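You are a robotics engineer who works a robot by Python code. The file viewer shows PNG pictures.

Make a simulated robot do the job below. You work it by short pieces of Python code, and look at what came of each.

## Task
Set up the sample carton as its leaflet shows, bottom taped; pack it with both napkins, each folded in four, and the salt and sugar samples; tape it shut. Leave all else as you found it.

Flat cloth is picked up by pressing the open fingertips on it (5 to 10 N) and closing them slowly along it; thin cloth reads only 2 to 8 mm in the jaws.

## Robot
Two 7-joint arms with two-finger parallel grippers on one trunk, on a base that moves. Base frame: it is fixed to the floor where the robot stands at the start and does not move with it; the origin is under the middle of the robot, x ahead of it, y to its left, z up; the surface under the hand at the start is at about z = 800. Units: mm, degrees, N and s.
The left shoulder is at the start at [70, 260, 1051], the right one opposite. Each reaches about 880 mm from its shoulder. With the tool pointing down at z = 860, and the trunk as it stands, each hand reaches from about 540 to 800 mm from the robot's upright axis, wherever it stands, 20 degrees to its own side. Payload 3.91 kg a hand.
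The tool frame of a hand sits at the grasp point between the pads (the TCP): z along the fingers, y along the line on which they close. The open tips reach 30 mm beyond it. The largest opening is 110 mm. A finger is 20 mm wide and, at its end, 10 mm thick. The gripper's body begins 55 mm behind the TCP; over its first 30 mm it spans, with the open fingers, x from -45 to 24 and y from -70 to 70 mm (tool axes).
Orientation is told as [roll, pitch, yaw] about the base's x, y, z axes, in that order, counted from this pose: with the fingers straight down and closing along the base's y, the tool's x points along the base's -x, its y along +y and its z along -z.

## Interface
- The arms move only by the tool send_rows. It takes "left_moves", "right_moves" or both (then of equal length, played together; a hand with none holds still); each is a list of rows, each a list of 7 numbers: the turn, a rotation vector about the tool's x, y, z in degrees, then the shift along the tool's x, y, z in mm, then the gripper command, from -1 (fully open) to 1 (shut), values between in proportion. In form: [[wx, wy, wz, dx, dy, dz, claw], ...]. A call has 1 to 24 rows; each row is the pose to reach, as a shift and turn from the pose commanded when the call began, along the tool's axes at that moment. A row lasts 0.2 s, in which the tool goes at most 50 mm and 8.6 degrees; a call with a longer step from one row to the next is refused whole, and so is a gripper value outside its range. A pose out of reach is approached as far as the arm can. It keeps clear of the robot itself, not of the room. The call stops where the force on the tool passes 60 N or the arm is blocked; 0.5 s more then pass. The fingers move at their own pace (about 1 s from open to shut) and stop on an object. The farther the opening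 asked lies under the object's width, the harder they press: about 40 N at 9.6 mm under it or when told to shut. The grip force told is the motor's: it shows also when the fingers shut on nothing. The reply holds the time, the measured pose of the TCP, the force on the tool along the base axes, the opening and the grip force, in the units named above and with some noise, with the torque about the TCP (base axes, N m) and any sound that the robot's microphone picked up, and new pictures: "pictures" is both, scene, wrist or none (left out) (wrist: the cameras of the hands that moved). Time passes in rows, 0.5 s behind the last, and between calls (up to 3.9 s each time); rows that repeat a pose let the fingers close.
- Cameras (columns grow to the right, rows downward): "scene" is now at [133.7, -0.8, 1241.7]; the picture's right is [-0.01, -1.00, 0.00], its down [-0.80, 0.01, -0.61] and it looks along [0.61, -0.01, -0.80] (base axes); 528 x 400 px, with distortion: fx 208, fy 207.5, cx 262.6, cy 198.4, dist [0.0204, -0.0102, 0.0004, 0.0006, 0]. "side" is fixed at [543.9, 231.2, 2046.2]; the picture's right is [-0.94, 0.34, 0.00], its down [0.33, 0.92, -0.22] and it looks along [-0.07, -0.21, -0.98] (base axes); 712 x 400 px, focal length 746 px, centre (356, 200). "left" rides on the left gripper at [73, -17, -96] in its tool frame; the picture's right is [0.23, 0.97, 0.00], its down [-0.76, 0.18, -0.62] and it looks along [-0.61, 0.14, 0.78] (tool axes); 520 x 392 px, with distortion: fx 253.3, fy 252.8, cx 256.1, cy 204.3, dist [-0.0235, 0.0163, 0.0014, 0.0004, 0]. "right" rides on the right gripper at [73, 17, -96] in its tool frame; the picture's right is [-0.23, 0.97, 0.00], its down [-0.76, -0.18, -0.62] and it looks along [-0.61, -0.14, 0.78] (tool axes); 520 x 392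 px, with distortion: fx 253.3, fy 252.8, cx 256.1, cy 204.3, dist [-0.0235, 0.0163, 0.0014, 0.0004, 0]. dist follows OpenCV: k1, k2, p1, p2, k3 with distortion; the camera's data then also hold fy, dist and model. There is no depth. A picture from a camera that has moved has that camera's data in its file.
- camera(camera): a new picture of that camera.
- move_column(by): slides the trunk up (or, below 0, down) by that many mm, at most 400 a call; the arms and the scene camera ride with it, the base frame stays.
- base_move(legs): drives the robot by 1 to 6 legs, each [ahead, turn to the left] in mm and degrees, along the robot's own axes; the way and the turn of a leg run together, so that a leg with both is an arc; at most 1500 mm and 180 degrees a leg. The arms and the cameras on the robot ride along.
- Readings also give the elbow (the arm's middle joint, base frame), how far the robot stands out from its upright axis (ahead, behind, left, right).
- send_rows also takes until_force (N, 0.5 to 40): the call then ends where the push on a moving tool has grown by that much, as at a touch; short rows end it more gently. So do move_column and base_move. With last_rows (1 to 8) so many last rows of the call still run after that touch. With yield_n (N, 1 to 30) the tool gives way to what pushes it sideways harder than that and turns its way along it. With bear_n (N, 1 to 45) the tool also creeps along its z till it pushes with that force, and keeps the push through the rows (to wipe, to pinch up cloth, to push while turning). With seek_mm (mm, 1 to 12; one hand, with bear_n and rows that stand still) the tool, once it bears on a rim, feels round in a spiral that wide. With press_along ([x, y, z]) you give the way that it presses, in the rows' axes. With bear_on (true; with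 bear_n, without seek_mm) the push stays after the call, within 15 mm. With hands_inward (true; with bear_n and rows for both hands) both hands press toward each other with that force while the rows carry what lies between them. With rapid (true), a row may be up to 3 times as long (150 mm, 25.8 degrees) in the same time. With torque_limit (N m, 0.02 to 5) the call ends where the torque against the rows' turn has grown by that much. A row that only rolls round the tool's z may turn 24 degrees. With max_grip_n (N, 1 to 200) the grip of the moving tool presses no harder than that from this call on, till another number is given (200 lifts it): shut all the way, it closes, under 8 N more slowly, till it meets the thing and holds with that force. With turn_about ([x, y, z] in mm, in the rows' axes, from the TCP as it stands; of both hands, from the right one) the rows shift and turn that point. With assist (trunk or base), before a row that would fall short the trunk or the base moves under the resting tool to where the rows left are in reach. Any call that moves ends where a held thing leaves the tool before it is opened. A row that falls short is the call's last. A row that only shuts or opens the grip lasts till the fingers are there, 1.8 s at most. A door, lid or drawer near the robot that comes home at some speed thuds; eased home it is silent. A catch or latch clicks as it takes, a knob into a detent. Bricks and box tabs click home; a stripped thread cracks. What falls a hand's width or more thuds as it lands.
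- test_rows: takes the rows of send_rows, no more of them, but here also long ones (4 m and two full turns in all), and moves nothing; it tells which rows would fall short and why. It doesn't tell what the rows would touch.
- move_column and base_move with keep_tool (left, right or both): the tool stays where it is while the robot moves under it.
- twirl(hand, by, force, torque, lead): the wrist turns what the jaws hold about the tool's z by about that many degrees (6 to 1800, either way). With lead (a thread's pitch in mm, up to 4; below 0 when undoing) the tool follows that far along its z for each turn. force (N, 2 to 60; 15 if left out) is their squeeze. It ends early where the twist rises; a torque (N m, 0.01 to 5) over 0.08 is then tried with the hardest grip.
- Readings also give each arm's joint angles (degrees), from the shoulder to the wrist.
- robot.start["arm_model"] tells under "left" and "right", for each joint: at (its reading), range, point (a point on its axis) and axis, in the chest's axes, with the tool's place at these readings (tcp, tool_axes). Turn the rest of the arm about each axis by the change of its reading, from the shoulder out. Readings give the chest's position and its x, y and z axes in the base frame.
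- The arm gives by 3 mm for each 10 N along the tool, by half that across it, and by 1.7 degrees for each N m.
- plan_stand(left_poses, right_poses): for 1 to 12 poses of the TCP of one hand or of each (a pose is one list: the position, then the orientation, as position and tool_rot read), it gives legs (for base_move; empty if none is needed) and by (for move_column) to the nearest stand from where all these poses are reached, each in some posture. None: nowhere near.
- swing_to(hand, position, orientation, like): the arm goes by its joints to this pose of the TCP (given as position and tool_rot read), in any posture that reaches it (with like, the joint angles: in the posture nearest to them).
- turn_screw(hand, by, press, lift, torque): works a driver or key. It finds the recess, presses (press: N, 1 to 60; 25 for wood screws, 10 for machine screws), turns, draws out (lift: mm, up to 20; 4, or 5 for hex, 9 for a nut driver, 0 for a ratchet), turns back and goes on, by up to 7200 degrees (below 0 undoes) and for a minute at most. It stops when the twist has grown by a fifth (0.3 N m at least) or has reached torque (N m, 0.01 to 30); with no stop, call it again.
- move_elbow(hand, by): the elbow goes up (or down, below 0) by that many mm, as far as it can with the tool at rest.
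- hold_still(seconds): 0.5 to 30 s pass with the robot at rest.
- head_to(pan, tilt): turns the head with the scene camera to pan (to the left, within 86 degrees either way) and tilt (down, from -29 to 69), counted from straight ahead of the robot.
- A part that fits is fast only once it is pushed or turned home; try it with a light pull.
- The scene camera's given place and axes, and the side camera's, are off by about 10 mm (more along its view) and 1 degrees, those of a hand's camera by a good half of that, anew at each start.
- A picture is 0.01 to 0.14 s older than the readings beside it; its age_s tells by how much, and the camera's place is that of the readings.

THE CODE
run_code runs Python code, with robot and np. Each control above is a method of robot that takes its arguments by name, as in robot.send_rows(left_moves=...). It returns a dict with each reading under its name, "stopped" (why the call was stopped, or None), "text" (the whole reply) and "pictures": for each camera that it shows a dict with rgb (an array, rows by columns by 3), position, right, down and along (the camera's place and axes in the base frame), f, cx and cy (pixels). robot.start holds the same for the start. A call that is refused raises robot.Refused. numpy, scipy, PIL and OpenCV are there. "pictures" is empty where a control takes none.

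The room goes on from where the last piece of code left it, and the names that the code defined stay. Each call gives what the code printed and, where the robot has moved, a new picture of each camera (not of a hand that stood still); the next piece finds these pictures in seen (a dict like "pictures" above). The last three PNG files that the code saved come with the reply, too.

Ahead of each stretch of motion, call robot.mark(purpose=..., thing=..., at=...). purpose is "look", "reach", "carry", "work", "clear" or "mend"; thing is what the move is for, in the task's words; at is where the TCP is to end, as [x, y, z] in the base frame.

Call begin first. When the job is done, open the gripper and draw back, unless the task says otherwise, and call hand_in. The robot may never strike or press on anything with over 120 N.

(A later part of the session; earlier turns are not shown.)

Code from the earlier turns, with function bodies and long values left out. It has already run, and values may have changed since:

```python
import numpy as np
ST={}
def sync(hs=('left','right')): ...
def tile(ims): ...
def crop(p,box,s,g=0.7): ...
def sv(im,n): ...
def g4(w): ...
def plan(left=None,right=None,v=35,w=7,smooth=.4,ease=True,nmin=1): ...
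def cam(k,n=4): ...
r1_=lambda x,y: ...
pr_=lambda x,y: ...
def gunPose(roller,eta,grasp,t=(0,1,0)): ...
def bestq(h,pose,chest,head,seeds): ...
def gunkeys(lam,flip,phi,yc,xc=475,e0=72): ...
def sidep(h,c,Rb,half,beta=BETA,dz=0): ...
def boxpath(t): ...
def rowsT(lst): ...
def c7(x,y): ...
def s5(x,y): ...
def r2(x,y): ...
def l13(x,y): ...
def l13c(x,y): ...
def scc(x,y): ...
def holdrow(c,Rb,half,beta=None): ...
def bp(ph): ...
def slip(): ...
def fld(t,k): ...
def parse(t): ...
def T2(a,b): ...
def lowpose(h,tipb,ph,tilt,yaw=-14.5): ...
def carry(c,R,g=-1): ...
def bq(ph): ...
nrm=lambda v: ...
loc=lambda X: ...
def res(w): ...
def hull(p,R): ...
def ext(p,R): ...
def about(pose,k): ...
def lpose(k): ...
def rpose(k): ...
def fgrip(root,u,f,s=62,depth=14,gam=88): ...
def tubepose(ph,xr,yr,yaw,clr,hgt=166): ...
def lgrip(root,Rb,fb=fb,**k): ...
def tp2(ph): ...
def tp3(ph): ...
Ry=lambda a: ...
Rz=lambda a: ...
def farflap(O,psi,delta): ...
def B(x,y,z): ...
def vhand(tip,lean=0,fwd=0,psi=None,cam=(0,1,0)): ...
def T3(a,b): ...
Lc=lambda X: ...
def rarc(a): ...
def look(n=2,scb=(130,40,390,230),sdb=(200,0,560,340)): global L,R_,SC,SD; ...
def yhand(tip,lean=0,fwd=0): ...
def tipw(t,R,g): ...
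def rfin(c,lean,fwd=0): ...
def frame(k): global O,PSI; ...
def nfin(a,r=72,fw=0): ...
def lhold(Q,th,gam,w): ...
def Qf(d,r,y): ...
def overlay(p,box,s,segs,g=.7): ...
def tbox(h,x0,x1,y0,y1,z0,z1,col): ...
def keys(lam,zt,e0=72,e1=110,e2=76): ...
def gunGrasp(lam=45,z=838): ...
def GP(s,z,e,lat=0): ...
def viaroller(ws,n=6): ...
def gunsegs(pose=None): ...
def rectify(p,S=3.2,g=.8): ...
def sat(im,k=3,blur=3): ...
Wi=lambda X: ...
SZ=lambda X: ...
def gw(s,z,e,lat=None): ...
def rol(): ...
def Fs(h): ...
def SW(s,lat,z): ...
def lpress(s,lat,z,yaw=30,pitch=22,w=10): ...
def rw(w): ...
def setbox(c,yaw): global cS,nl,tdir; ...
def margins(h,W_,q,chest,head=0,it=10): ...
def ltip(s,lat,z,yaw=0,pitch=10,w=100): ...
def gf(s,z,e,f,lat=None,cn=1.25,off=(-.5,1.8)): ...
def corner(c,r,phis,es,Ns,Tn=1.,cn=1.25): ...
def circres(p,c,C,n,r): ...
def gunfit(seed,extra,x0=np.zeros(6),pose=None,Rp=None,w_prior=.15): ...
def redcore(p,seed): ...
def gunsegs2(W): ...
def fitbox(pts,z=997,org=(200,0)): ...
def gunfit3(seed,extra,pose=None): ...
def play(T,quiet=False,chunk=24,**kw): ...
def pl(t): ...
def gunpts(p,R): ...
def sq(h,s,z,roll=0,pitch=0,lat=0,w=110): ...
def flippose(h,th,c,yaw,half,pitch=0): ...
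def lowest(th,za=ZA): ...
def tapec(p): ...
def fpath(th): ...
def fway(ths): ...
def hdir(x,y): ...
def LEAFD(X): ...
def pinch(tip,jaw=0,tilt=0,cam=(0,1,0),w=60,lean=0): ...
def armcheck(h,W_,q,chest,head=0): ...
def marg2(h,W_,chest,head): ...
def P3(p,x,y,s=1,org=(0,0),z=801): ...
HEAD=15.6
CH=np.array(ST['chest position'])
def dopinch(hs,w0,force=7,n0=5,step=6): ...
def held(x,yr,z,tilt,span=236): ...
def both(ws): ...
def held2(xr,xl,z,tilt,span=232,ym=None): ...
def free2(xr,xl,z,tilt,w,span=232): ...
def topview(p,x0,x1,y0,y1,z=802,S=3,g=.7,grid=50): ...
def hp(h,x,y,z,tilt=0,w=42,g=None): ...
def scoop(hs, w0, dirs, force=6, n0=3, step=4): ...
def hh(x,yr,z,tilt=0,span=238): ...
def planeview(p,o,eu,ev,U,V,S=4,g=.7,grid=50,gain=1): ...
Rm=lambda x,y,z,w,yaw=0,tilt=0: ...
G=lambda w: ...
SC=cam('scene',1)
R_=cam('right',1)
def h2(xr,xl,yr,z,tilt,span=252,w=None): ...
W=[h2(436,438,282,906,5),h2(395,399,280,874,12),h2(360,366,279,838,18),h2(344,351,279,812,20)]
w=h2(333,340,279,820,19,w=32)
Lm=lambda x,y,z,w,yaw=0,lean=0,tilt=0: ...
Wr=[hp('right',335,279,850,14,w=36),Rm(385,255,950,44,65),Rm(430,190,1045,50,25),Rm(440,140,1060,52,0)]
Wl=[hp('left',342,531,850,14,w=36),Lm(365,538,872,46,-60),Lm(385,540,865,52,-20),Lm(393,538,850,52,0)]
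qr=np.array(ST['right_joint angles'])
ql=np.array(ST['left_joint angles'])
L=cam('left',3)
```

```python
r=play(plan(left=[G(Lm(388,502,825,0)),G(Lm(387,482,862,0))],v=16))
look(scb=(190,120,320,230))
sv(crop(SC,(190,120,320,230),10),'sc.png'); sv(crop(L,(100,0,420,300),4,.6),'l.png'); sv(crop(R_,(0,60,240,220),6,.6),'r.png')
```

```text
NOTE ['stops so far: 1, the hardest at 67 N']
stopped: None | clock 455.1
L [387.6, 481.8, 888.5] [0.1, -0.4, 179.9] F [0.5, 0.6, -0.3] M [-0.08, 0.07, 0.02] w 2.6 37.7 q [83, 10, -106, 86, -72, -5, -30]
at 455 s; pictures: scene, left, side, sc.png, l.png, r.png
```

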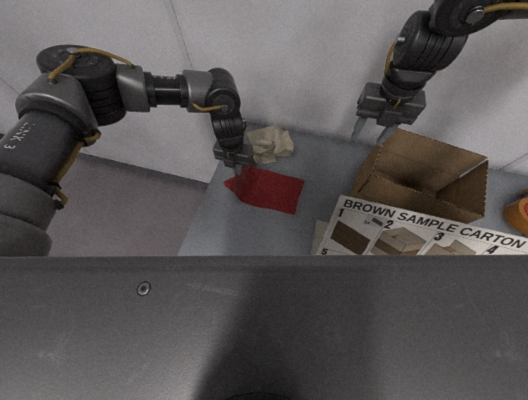

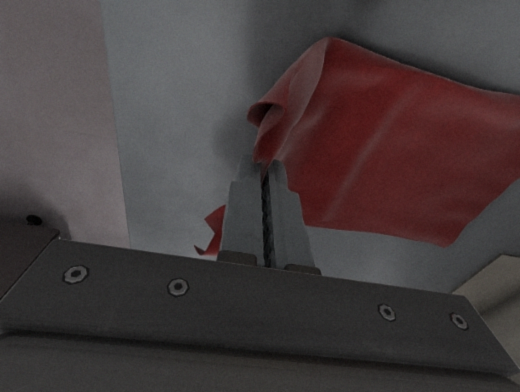

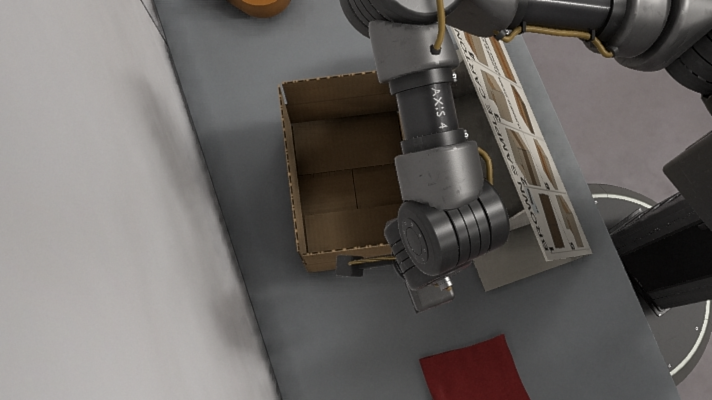

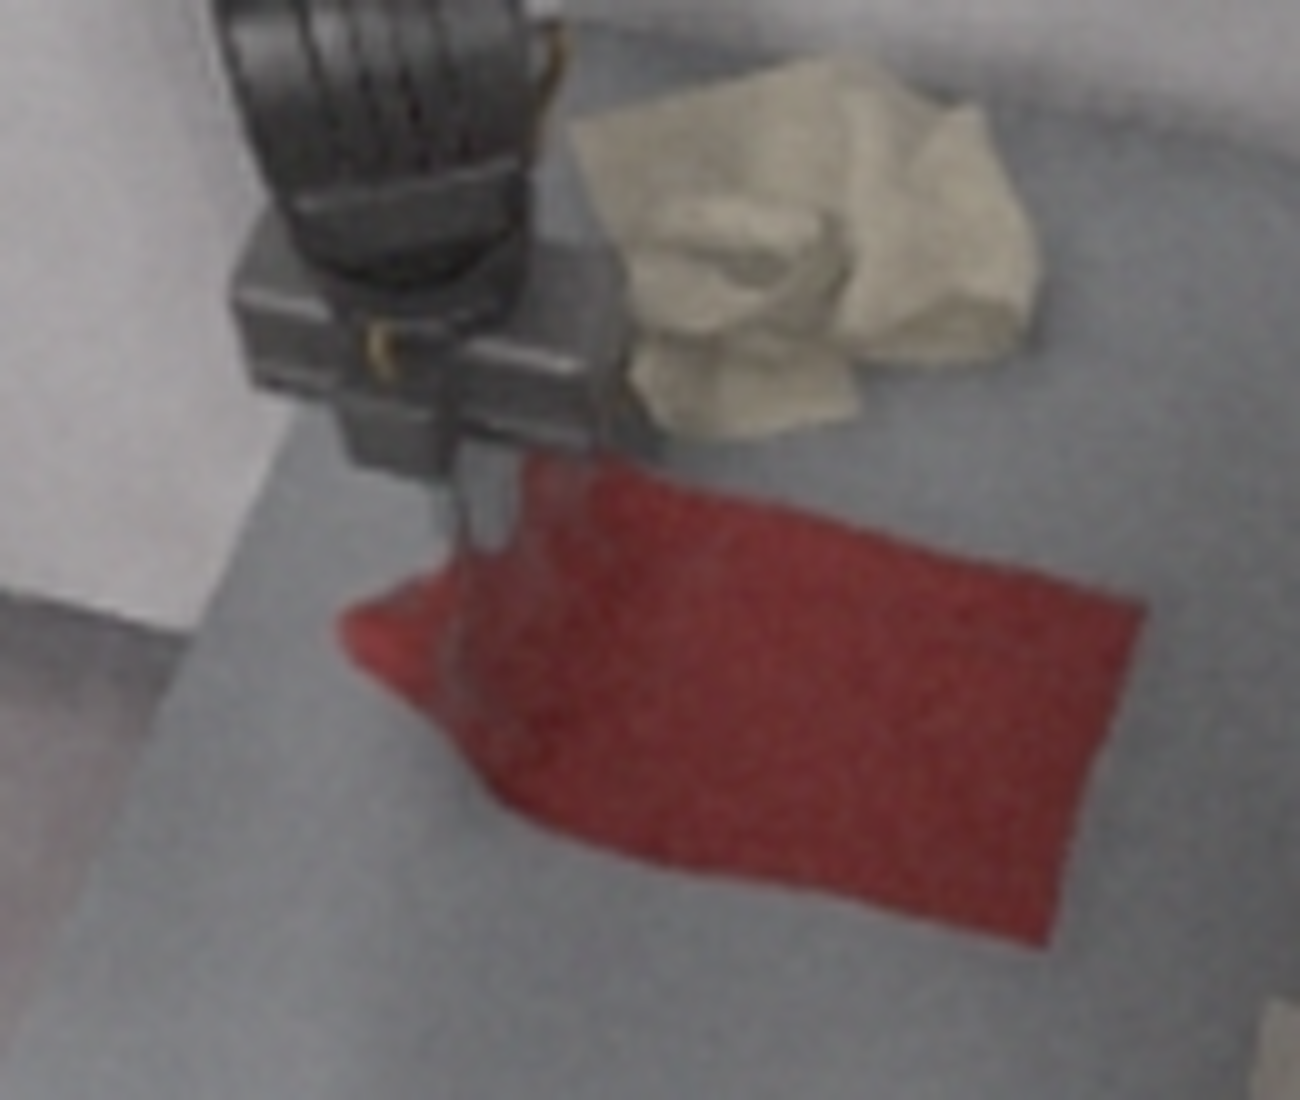

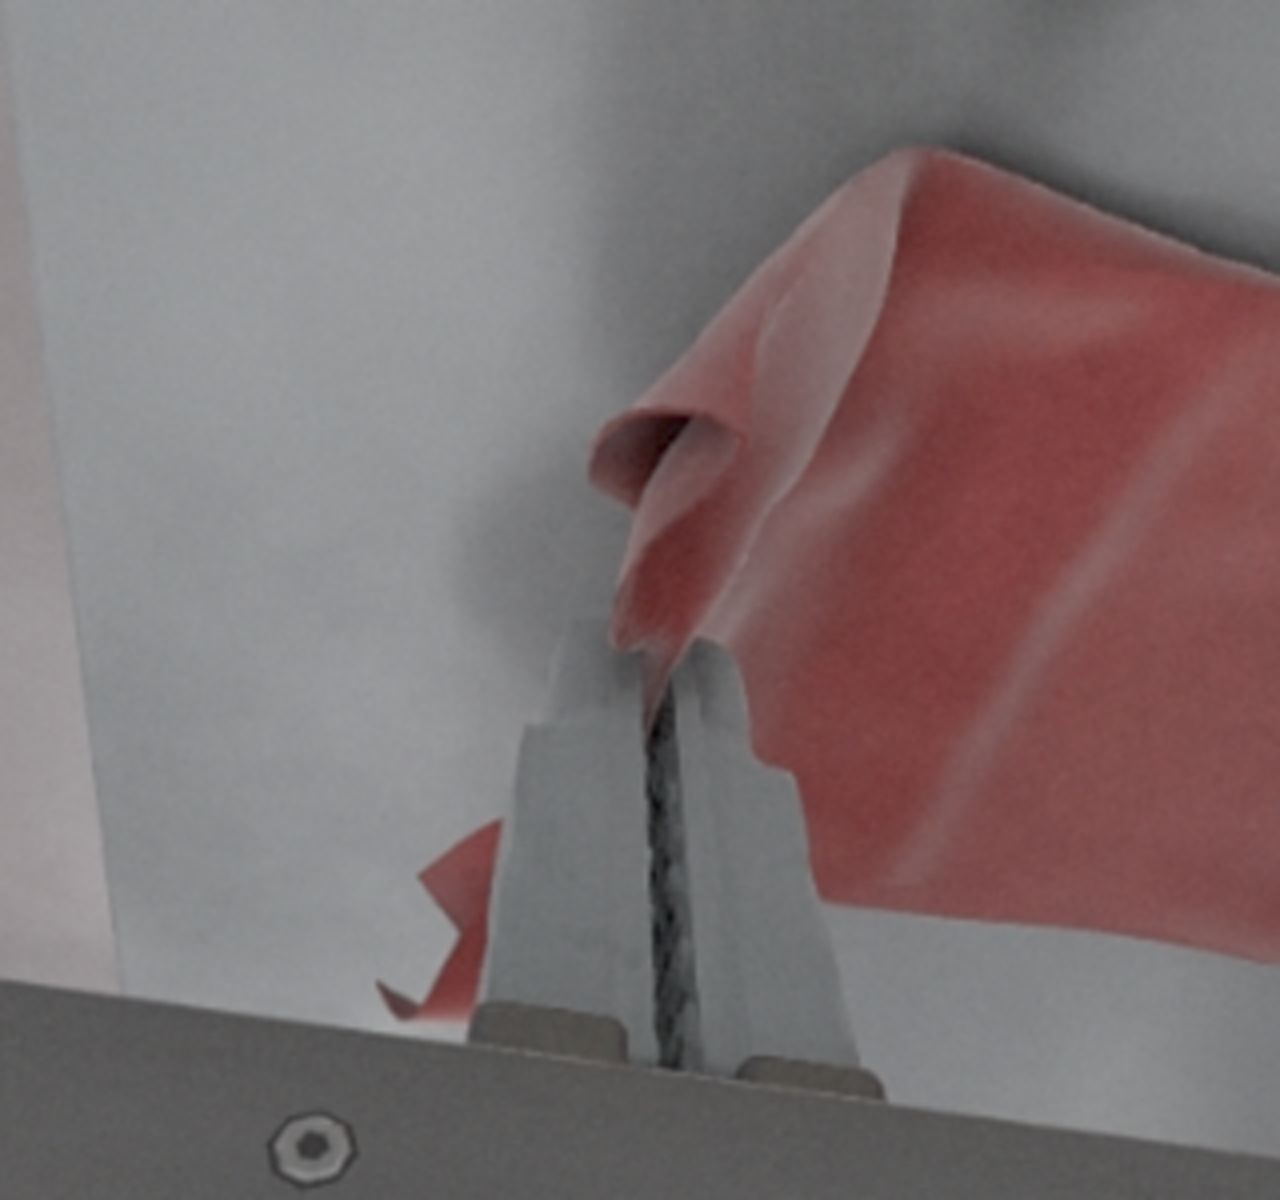

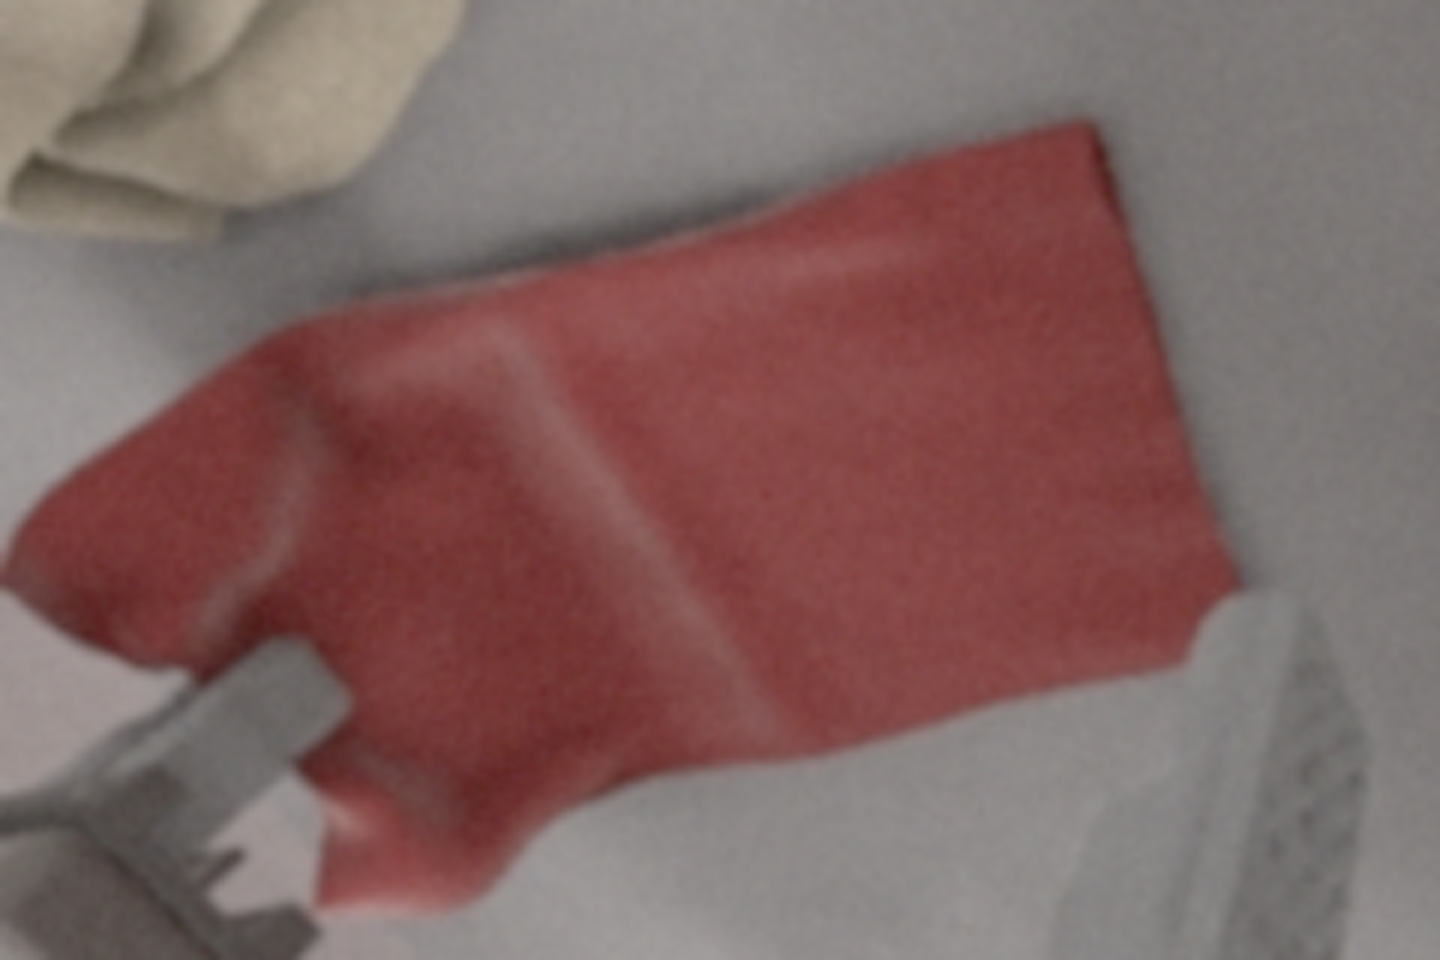

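```python
robot.mark(purpose='work',thing='red napkin',at=[380,293,843])
W=[G(Lm(386,442,897,0)),G(Lm(384,398,908,0)),G(Lm(382,350,888,0,0,-2)),G(Lm(380,312,850,0,0,-4)),G(Lm(379,292,816,0,-2,-4))]
armcheck('left',W,np.array(ST['left_joint angles']),CH,HEAD)
r=play(plan(left=W,v=18))
look(scb=(190,120,320,230))
sv(crop(SC,(190,120,320,230),10),'sc.png'); sv(crop(L,(0,0,520,300),3,.6),'l.png'); sv(crop(R_,(0,60,240,220),6,.6),'r.png')
```

```text
l [386. 442. 927.] err 0 marg 21 [95, 4, -117, 92, -63, 4, -18] el [ 282.  627. 1296.] leaf 284 xmax 386
  l [384. 398. 938.] err 0 marg 21 [96, -2, -116, 91, -63, 6, -13] el [ 290.  589. 1306.] leaf 244 xmax 384
  l [382. 351. 918.] err 0 marg 16 [92, -7, -114, 86, -64, 4, -12] el [ 295.  558. 1279.] leaf 206 xmax 382
  l [380. 314. 880.] err 0 marg 13 [84, -10, -112, 78, -65, 0, -16] el [ 293.  533. 1232.] leaf 181 xmax 380
  l [379. 294. 846.] err 0 marg 10 [78, -13, -110, 71, -66, -3, -23] el [ 286.  510. 1196.] leaf 168 xmax 384
NOTE ['stops so far: 1, the hardest at 67 N']
stopped: None | clock 458.4
L [379.2, 294.2, 842.1] [4.1, 0.0, 178.1] F [1.1, 0.4, 0.2] M [-0.04, 0.14, 0.02] w 2.6 37.4 q [79, -14, -113, 70, -63, -2, -22]
at 458 s; pictures: scene, left, side, sc.png, l.png, r.png
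```

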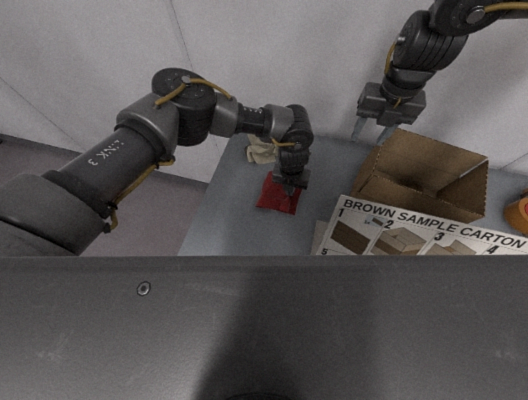

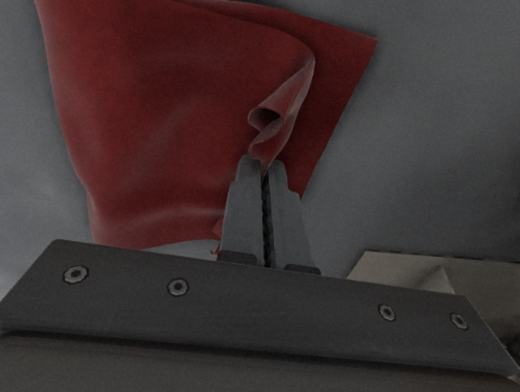

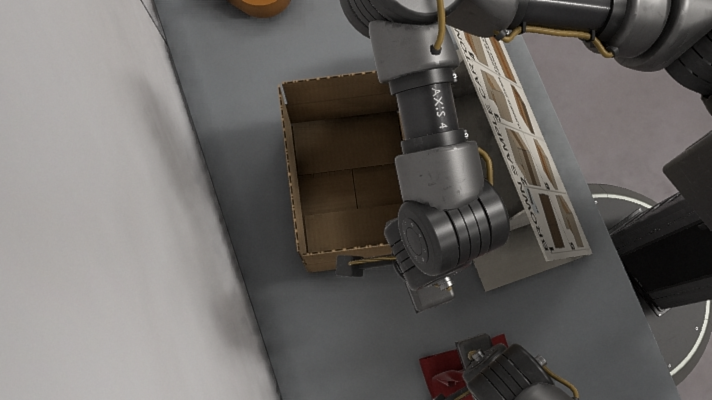

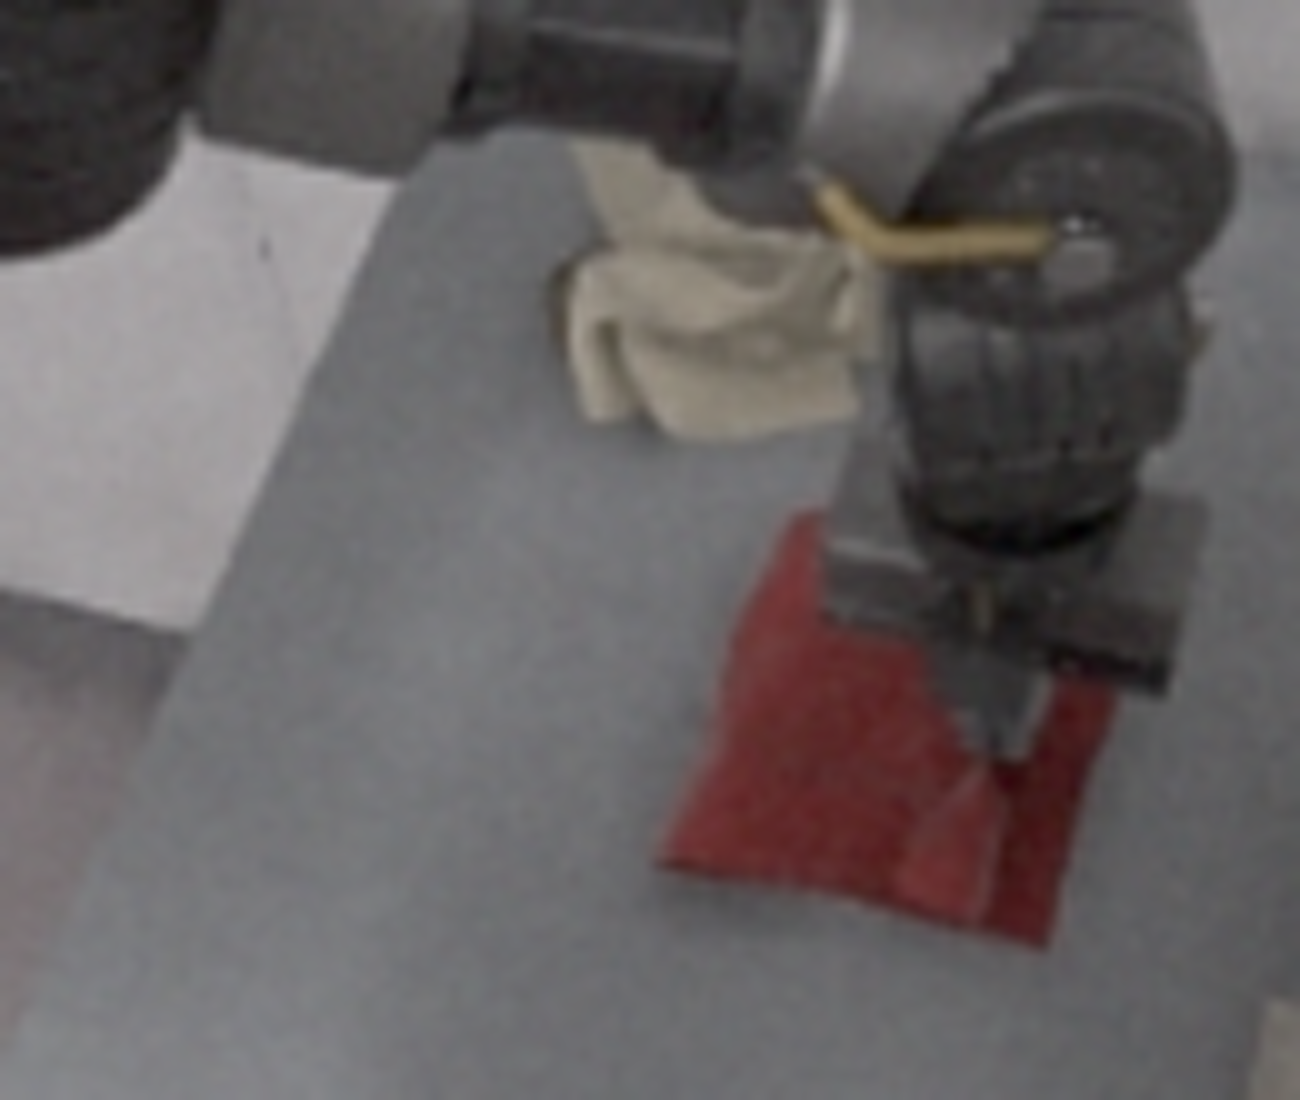

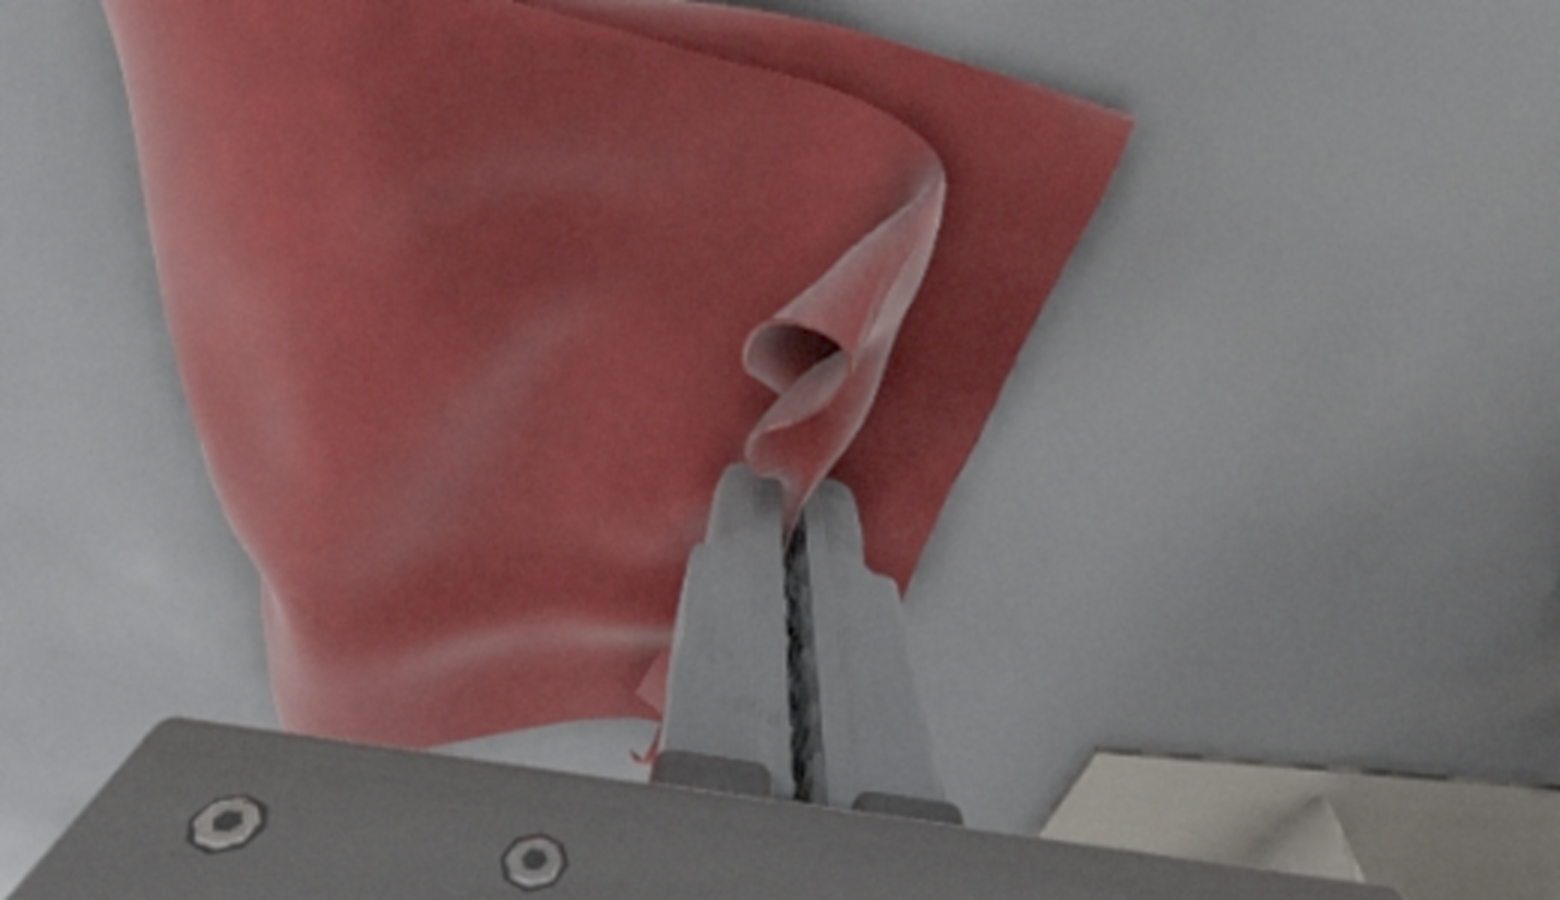

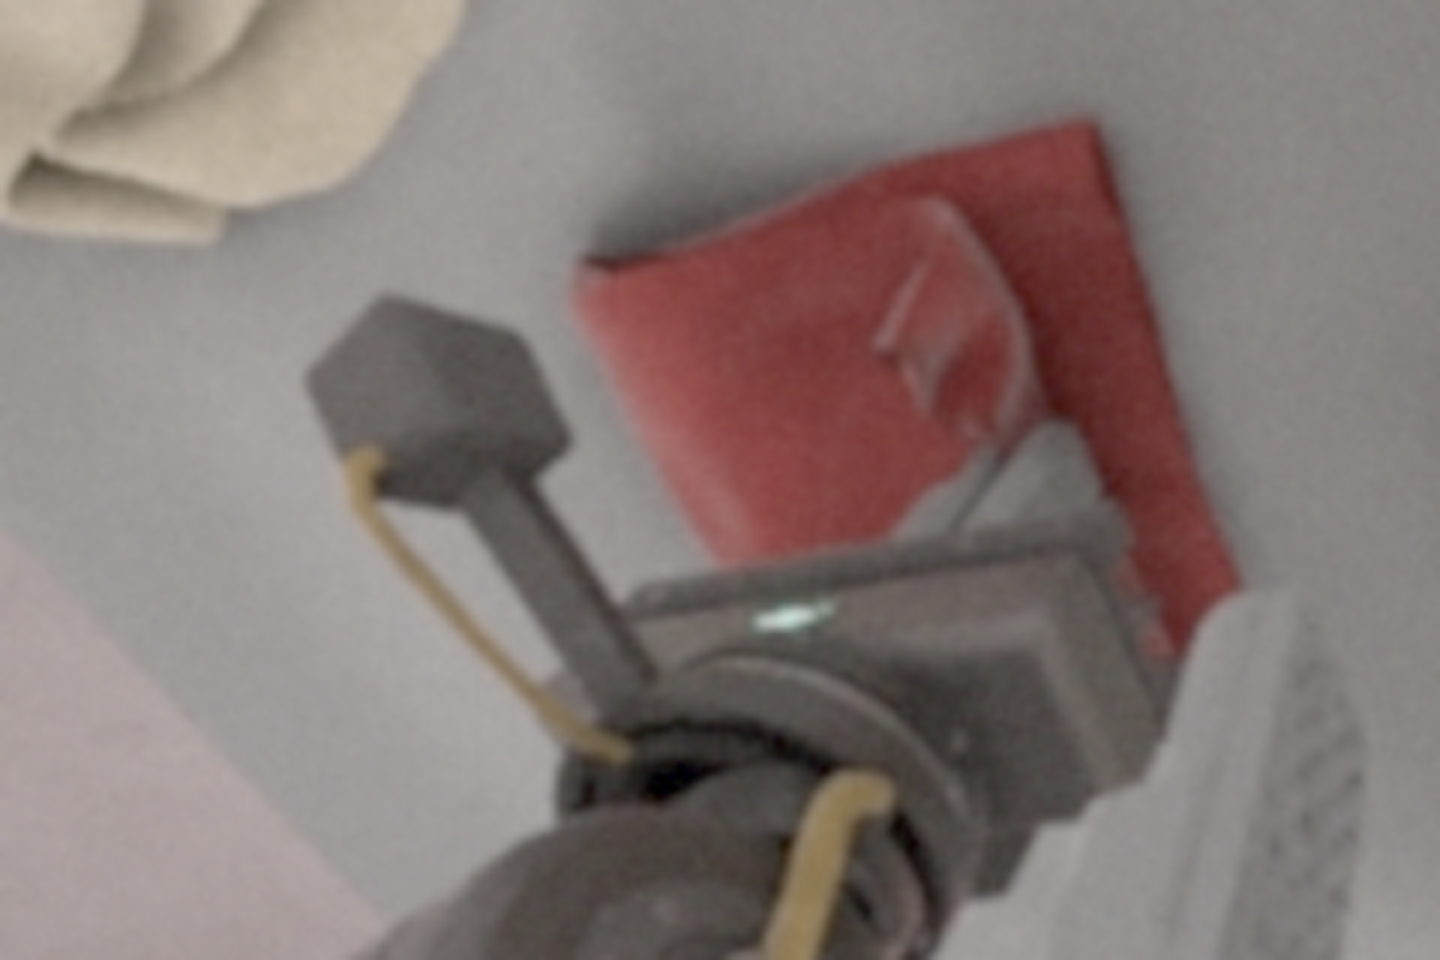

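```python
W=[Lm(379,262,816,26,-2,-10),Lm(379,243,826,26,-2,-15),Lm(383,255,880,30,-2,-12),Lm(410,380,975,40,-25,0),Lm(440,560,1000,46,-50,0)]
armcheck('left',W,np.array(ST['left_joint angles']),CH,HEAD)
robot.mark(purpose='work',thing='red napkin',at=[379,250,855])
r=play({'left':[Lm(379,283,815,26,-2,-6)]*3})
r=play(plan(left=W[:2],v=12))
robot.mark(purpose='clear',thing='red napkin',at=[440,560,1030])
r=play(plan(left=W[2:],v=40))
look(scb=(190,120,320,230))
sv(crop(SC,(190,120,320,230),10),'sc.png'); sv(topview(R_,280,480,220,440,S=6,g=.6,z=806),'tr.png'); sv(crop(R_,(60,60,240,220),7,.6),'r.png')
```

```text
l [379. 267. 846.] err 0 marg 10 [76, -13, -107, 70, -64, -4, -25] el [ 283.  513. 1181.] leaf 164 xmax 386
  l [379. 251. 855.] err 0 marg 12 [75, -11, -104, 71, -62, -4, -27] el [ 282.  521. 1176.] leaf 164 xmax 387
  l [383. 261. 909.] err 0 marg 11 [85, -12, -107, 77, -62, 2, -18] el [ 294.  522. 1238.] leaf 158 xmax 384
  l [ 410.  380. 1005.] err 0 marg 18 [105, -5, -116, 87, -63, 16, -38] el [ 285.  564. 1361.] leaf 242 xmax 410
  l [ 440.  560. 1030.] err 0 marg 20 [108, 13, -122, 85, -64, 20, -84] el [ 249.  682. 1378.] leaf 414 xmax 440
NOTE ['left_mean force: [1.22, 0.08, 0.24]', 'right_mean force: [0.29, 0.14, -0.11]', 'stops so far: 1, the hardest at 67 N']
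stopped: None | clock 459.1
L [379.3, 285.8, 841.0] [5.9, -0.6, 178.1] F [1.2, 0.2, 0.2] M [-0.04, 0.15, 0.0] w 25.4 0.0 q [78, -14, -113, 69, -62, -1, -22]
NOTE ['stops so far: 1, the hardest at 67 N']
stopped: None | clock 460.7
L [379.3, 250.3, 850.9] [14.9, -0.5, 178.0] F [1.2, 0.6, 0.0] M [-0.09, 0.14, -0.01] w 25.4 0.1 q [77, -13, -109, 70, -57, 0, -24]
NOTE ['stops so far: 1, the hardest at 67 N']
stopped: None | clock 463.7
L [441.0, 559.7, 1026.4] [0.2, 0.0, 130.0] F [0.6, 0.2, 0.0] M [-0.03, 0.08, 0.01] w 46.6 0.0 q [107, 13, -122, 84, -64, 19, -85]
at 464 s; pictures: scene, left, side, sc.png, tr.png, r.png
```

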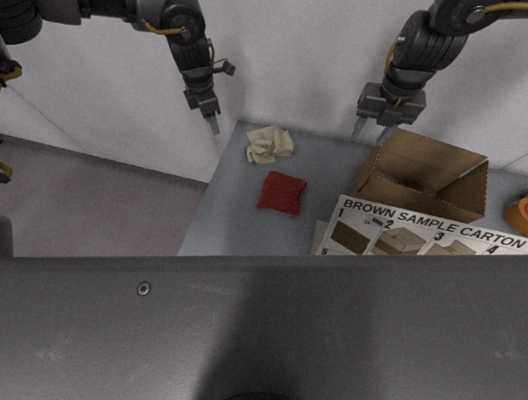

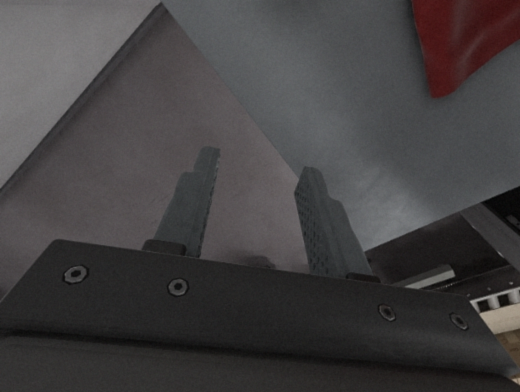

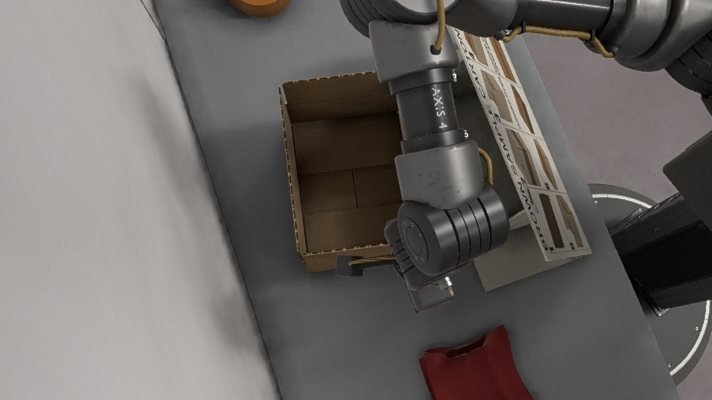

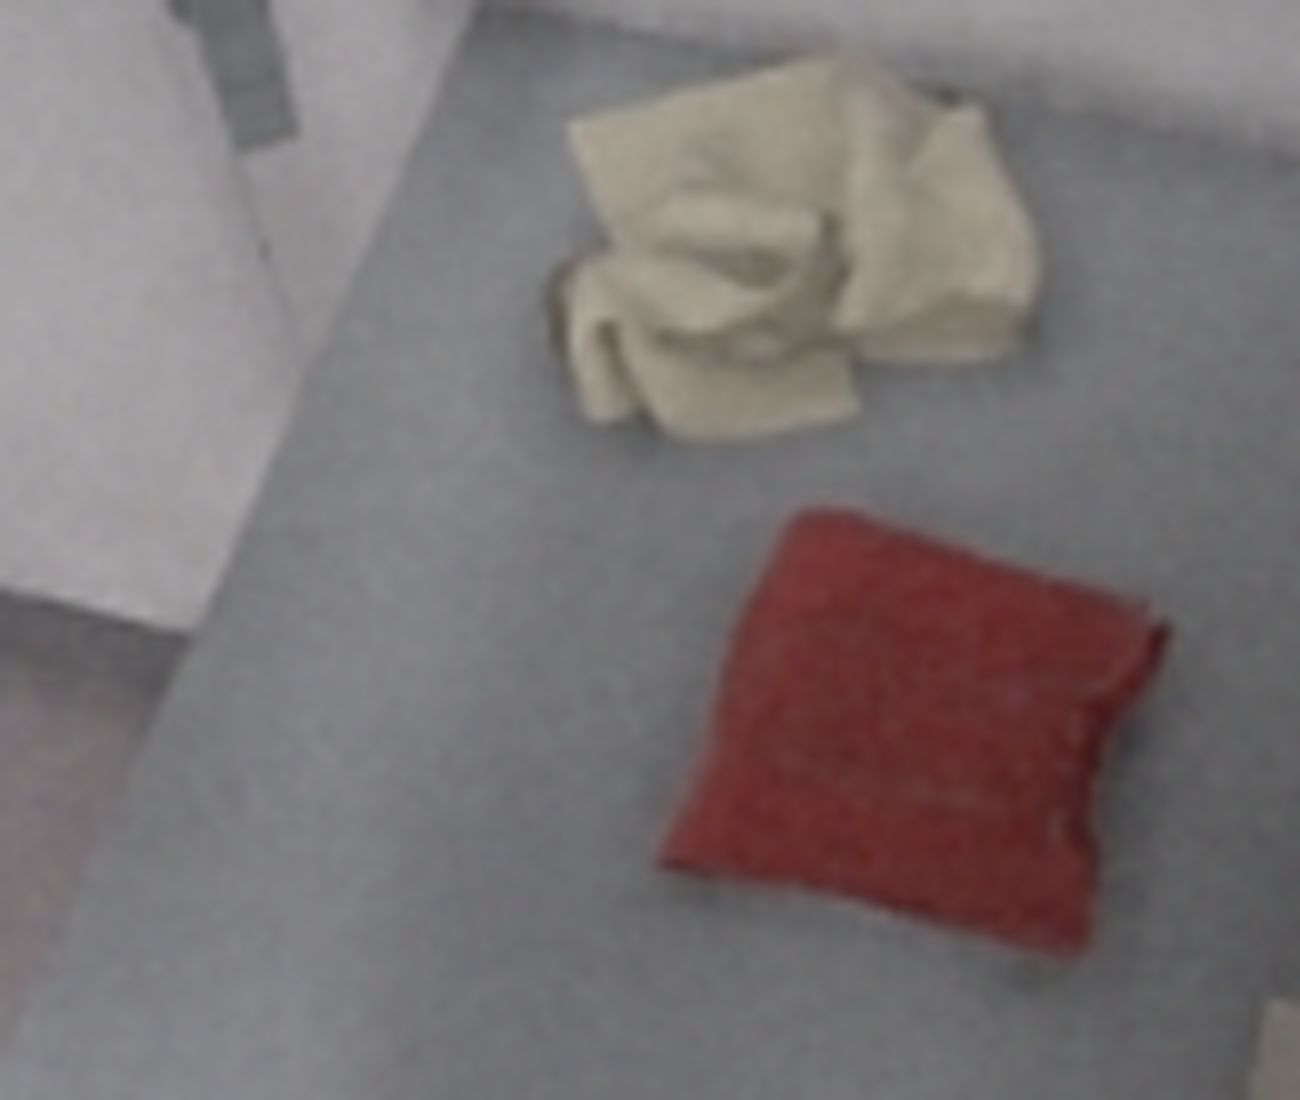

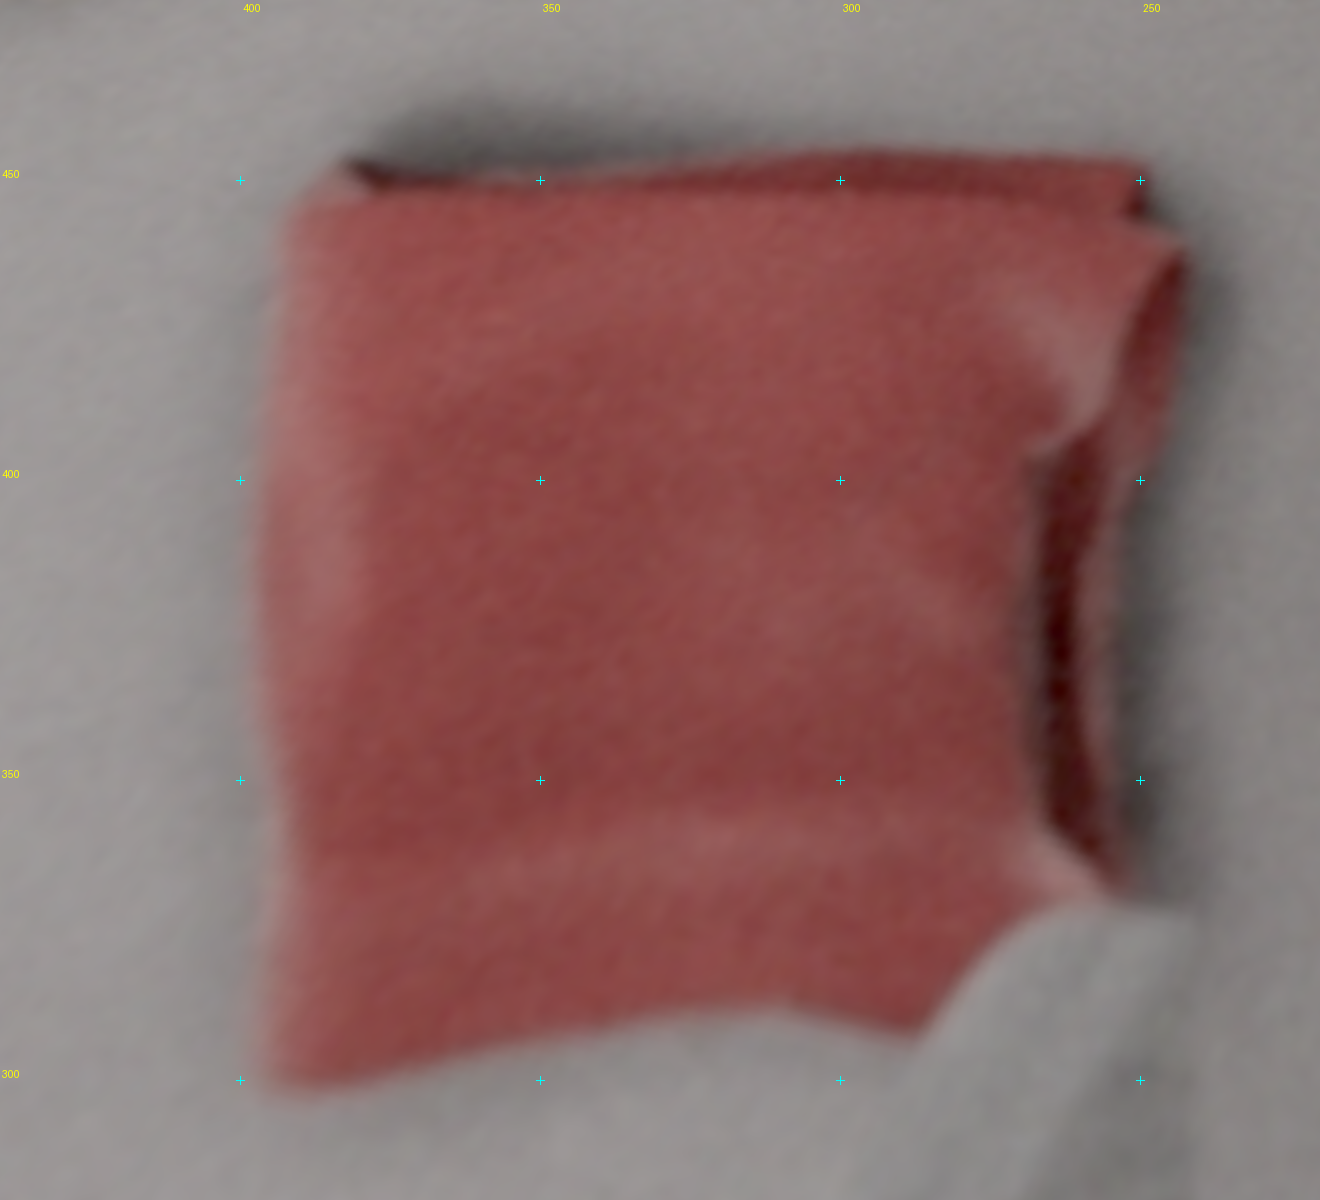

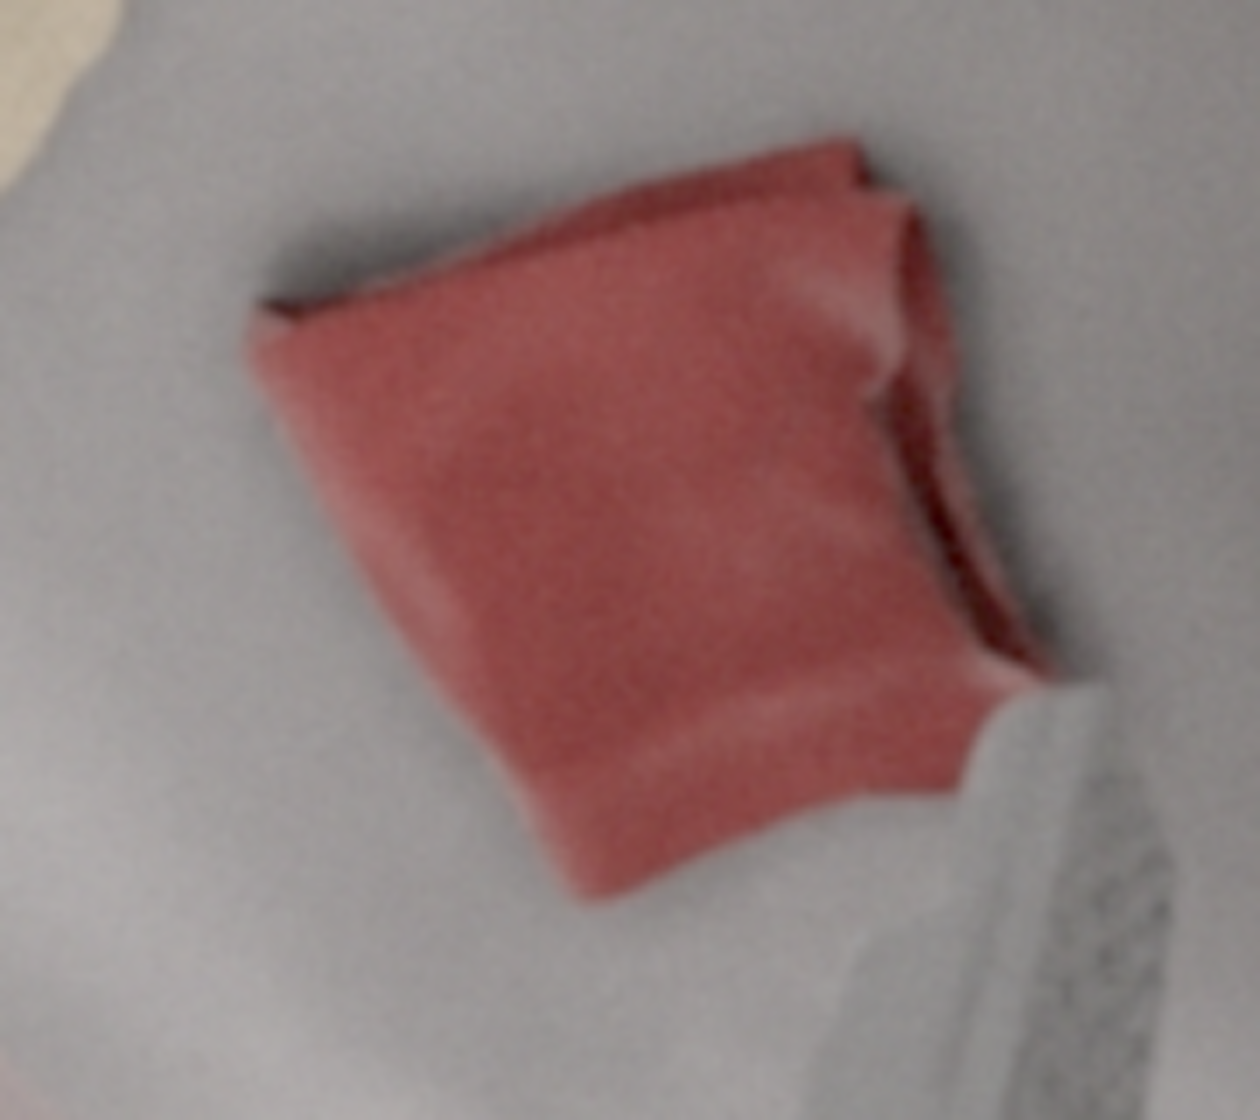

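```python
print(SW(0,0,800),SW(100,0,800),SW(0,100,800))
BP=lambda s,lat,z,tilt=8,w=0,lean=0: (lambda q:(q[0],q[1],g4(w) if w else 1))(pinch(SW(s,lat,z),jaw=-12,tilt=tilt,cam=(1,0,0),lean=lean))
qr=np.array(ST['right_joint angles'])
armcheck('right',[Rm(378,373,880,56),Rm(378,373,803,56),Rm(380,345,960,0),Rm(420,200,1130,0,-5),BP(55,-3,1140),BP(55,-3,920),BP(0,-3,860),BP(-52,-3,818)],qr,CH,HEAD)
robot.mark(purpose='reach',thing='red napkin',at=[378,373,832])
r=play(plan(right=[Rm(400,290,960,58),Rm(378,372,850,58),Rm(378,373,822,58)],v=35))
R_=cam('right',4); sv(topview(R_,290,470,290,440,S=6,g=.6,z=806),'tr.png')
```

```text
[455. -55. 800.] [ 434.2 -152.8  800. ] [552.8 -75.8 800. ]
  r [378. 373. 910.] err 0 marg 21 [92, -2, -116, 92, -63, 2, 19] el [ 410.  165. 1280.] leaf 219 xmax 410
  r [378. 373. 833.] err 0 marg 20 [81, -2, -115, 82, -64, -6, 10] el [ 401.  165. 1204.] leaf 169 xmax 401
  r [380. 345. 990.] err 0 marg 22 [104, 3, -117, 103, -62, 9, 24] el [ 411.  134. 1361.] leaf 196 xmax 411
  r [ 420.  200. 1160.] err 0 marg 19 [129, 25, -119, 116, -65, 27, 19] el [ 365.  -30. 1493.] leaf 220 xmax 420
  r [ 437. -107. 1170.] err 14 marg 3 [155, 64, -144, 121, -81, 16, -15] el [ 242. -267. 1432.] leaf 232 xmax 428
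  r [ 437. -107.  950.] err 0 marg 13 [97, 75, -114, 118, -71, -14, -21] el [ 275. -284. 1282.] leaf 152 xmax 428
  r [448. -54. 890.] err 0 marg 19 [83, 65, -109, 113, -65, -20, -17] el [ 323. -242. 1247.] leaf 155 xmax 440
  r [459.  -3. 848.] err 0 marg 22 [77, 56, -108, 107, -62, -23, -14] el [ 357. -196. 1215.] leaf 167 xmax 451
NOTE ['stops so far: 1, the hardest at 67 N']
stopped: None | clock 466.5
R [378.4, 372.5, 849.3] [0.2, 0.0, -179.7] F [0.2, 0.1, 0.2] M [-0.02, 0.03, 0.0] w 57.3 0.1 q [85, -3, -120, 84, -60, -2, 14]
at 466 s; pictures: scene, right, side, tr.png
```

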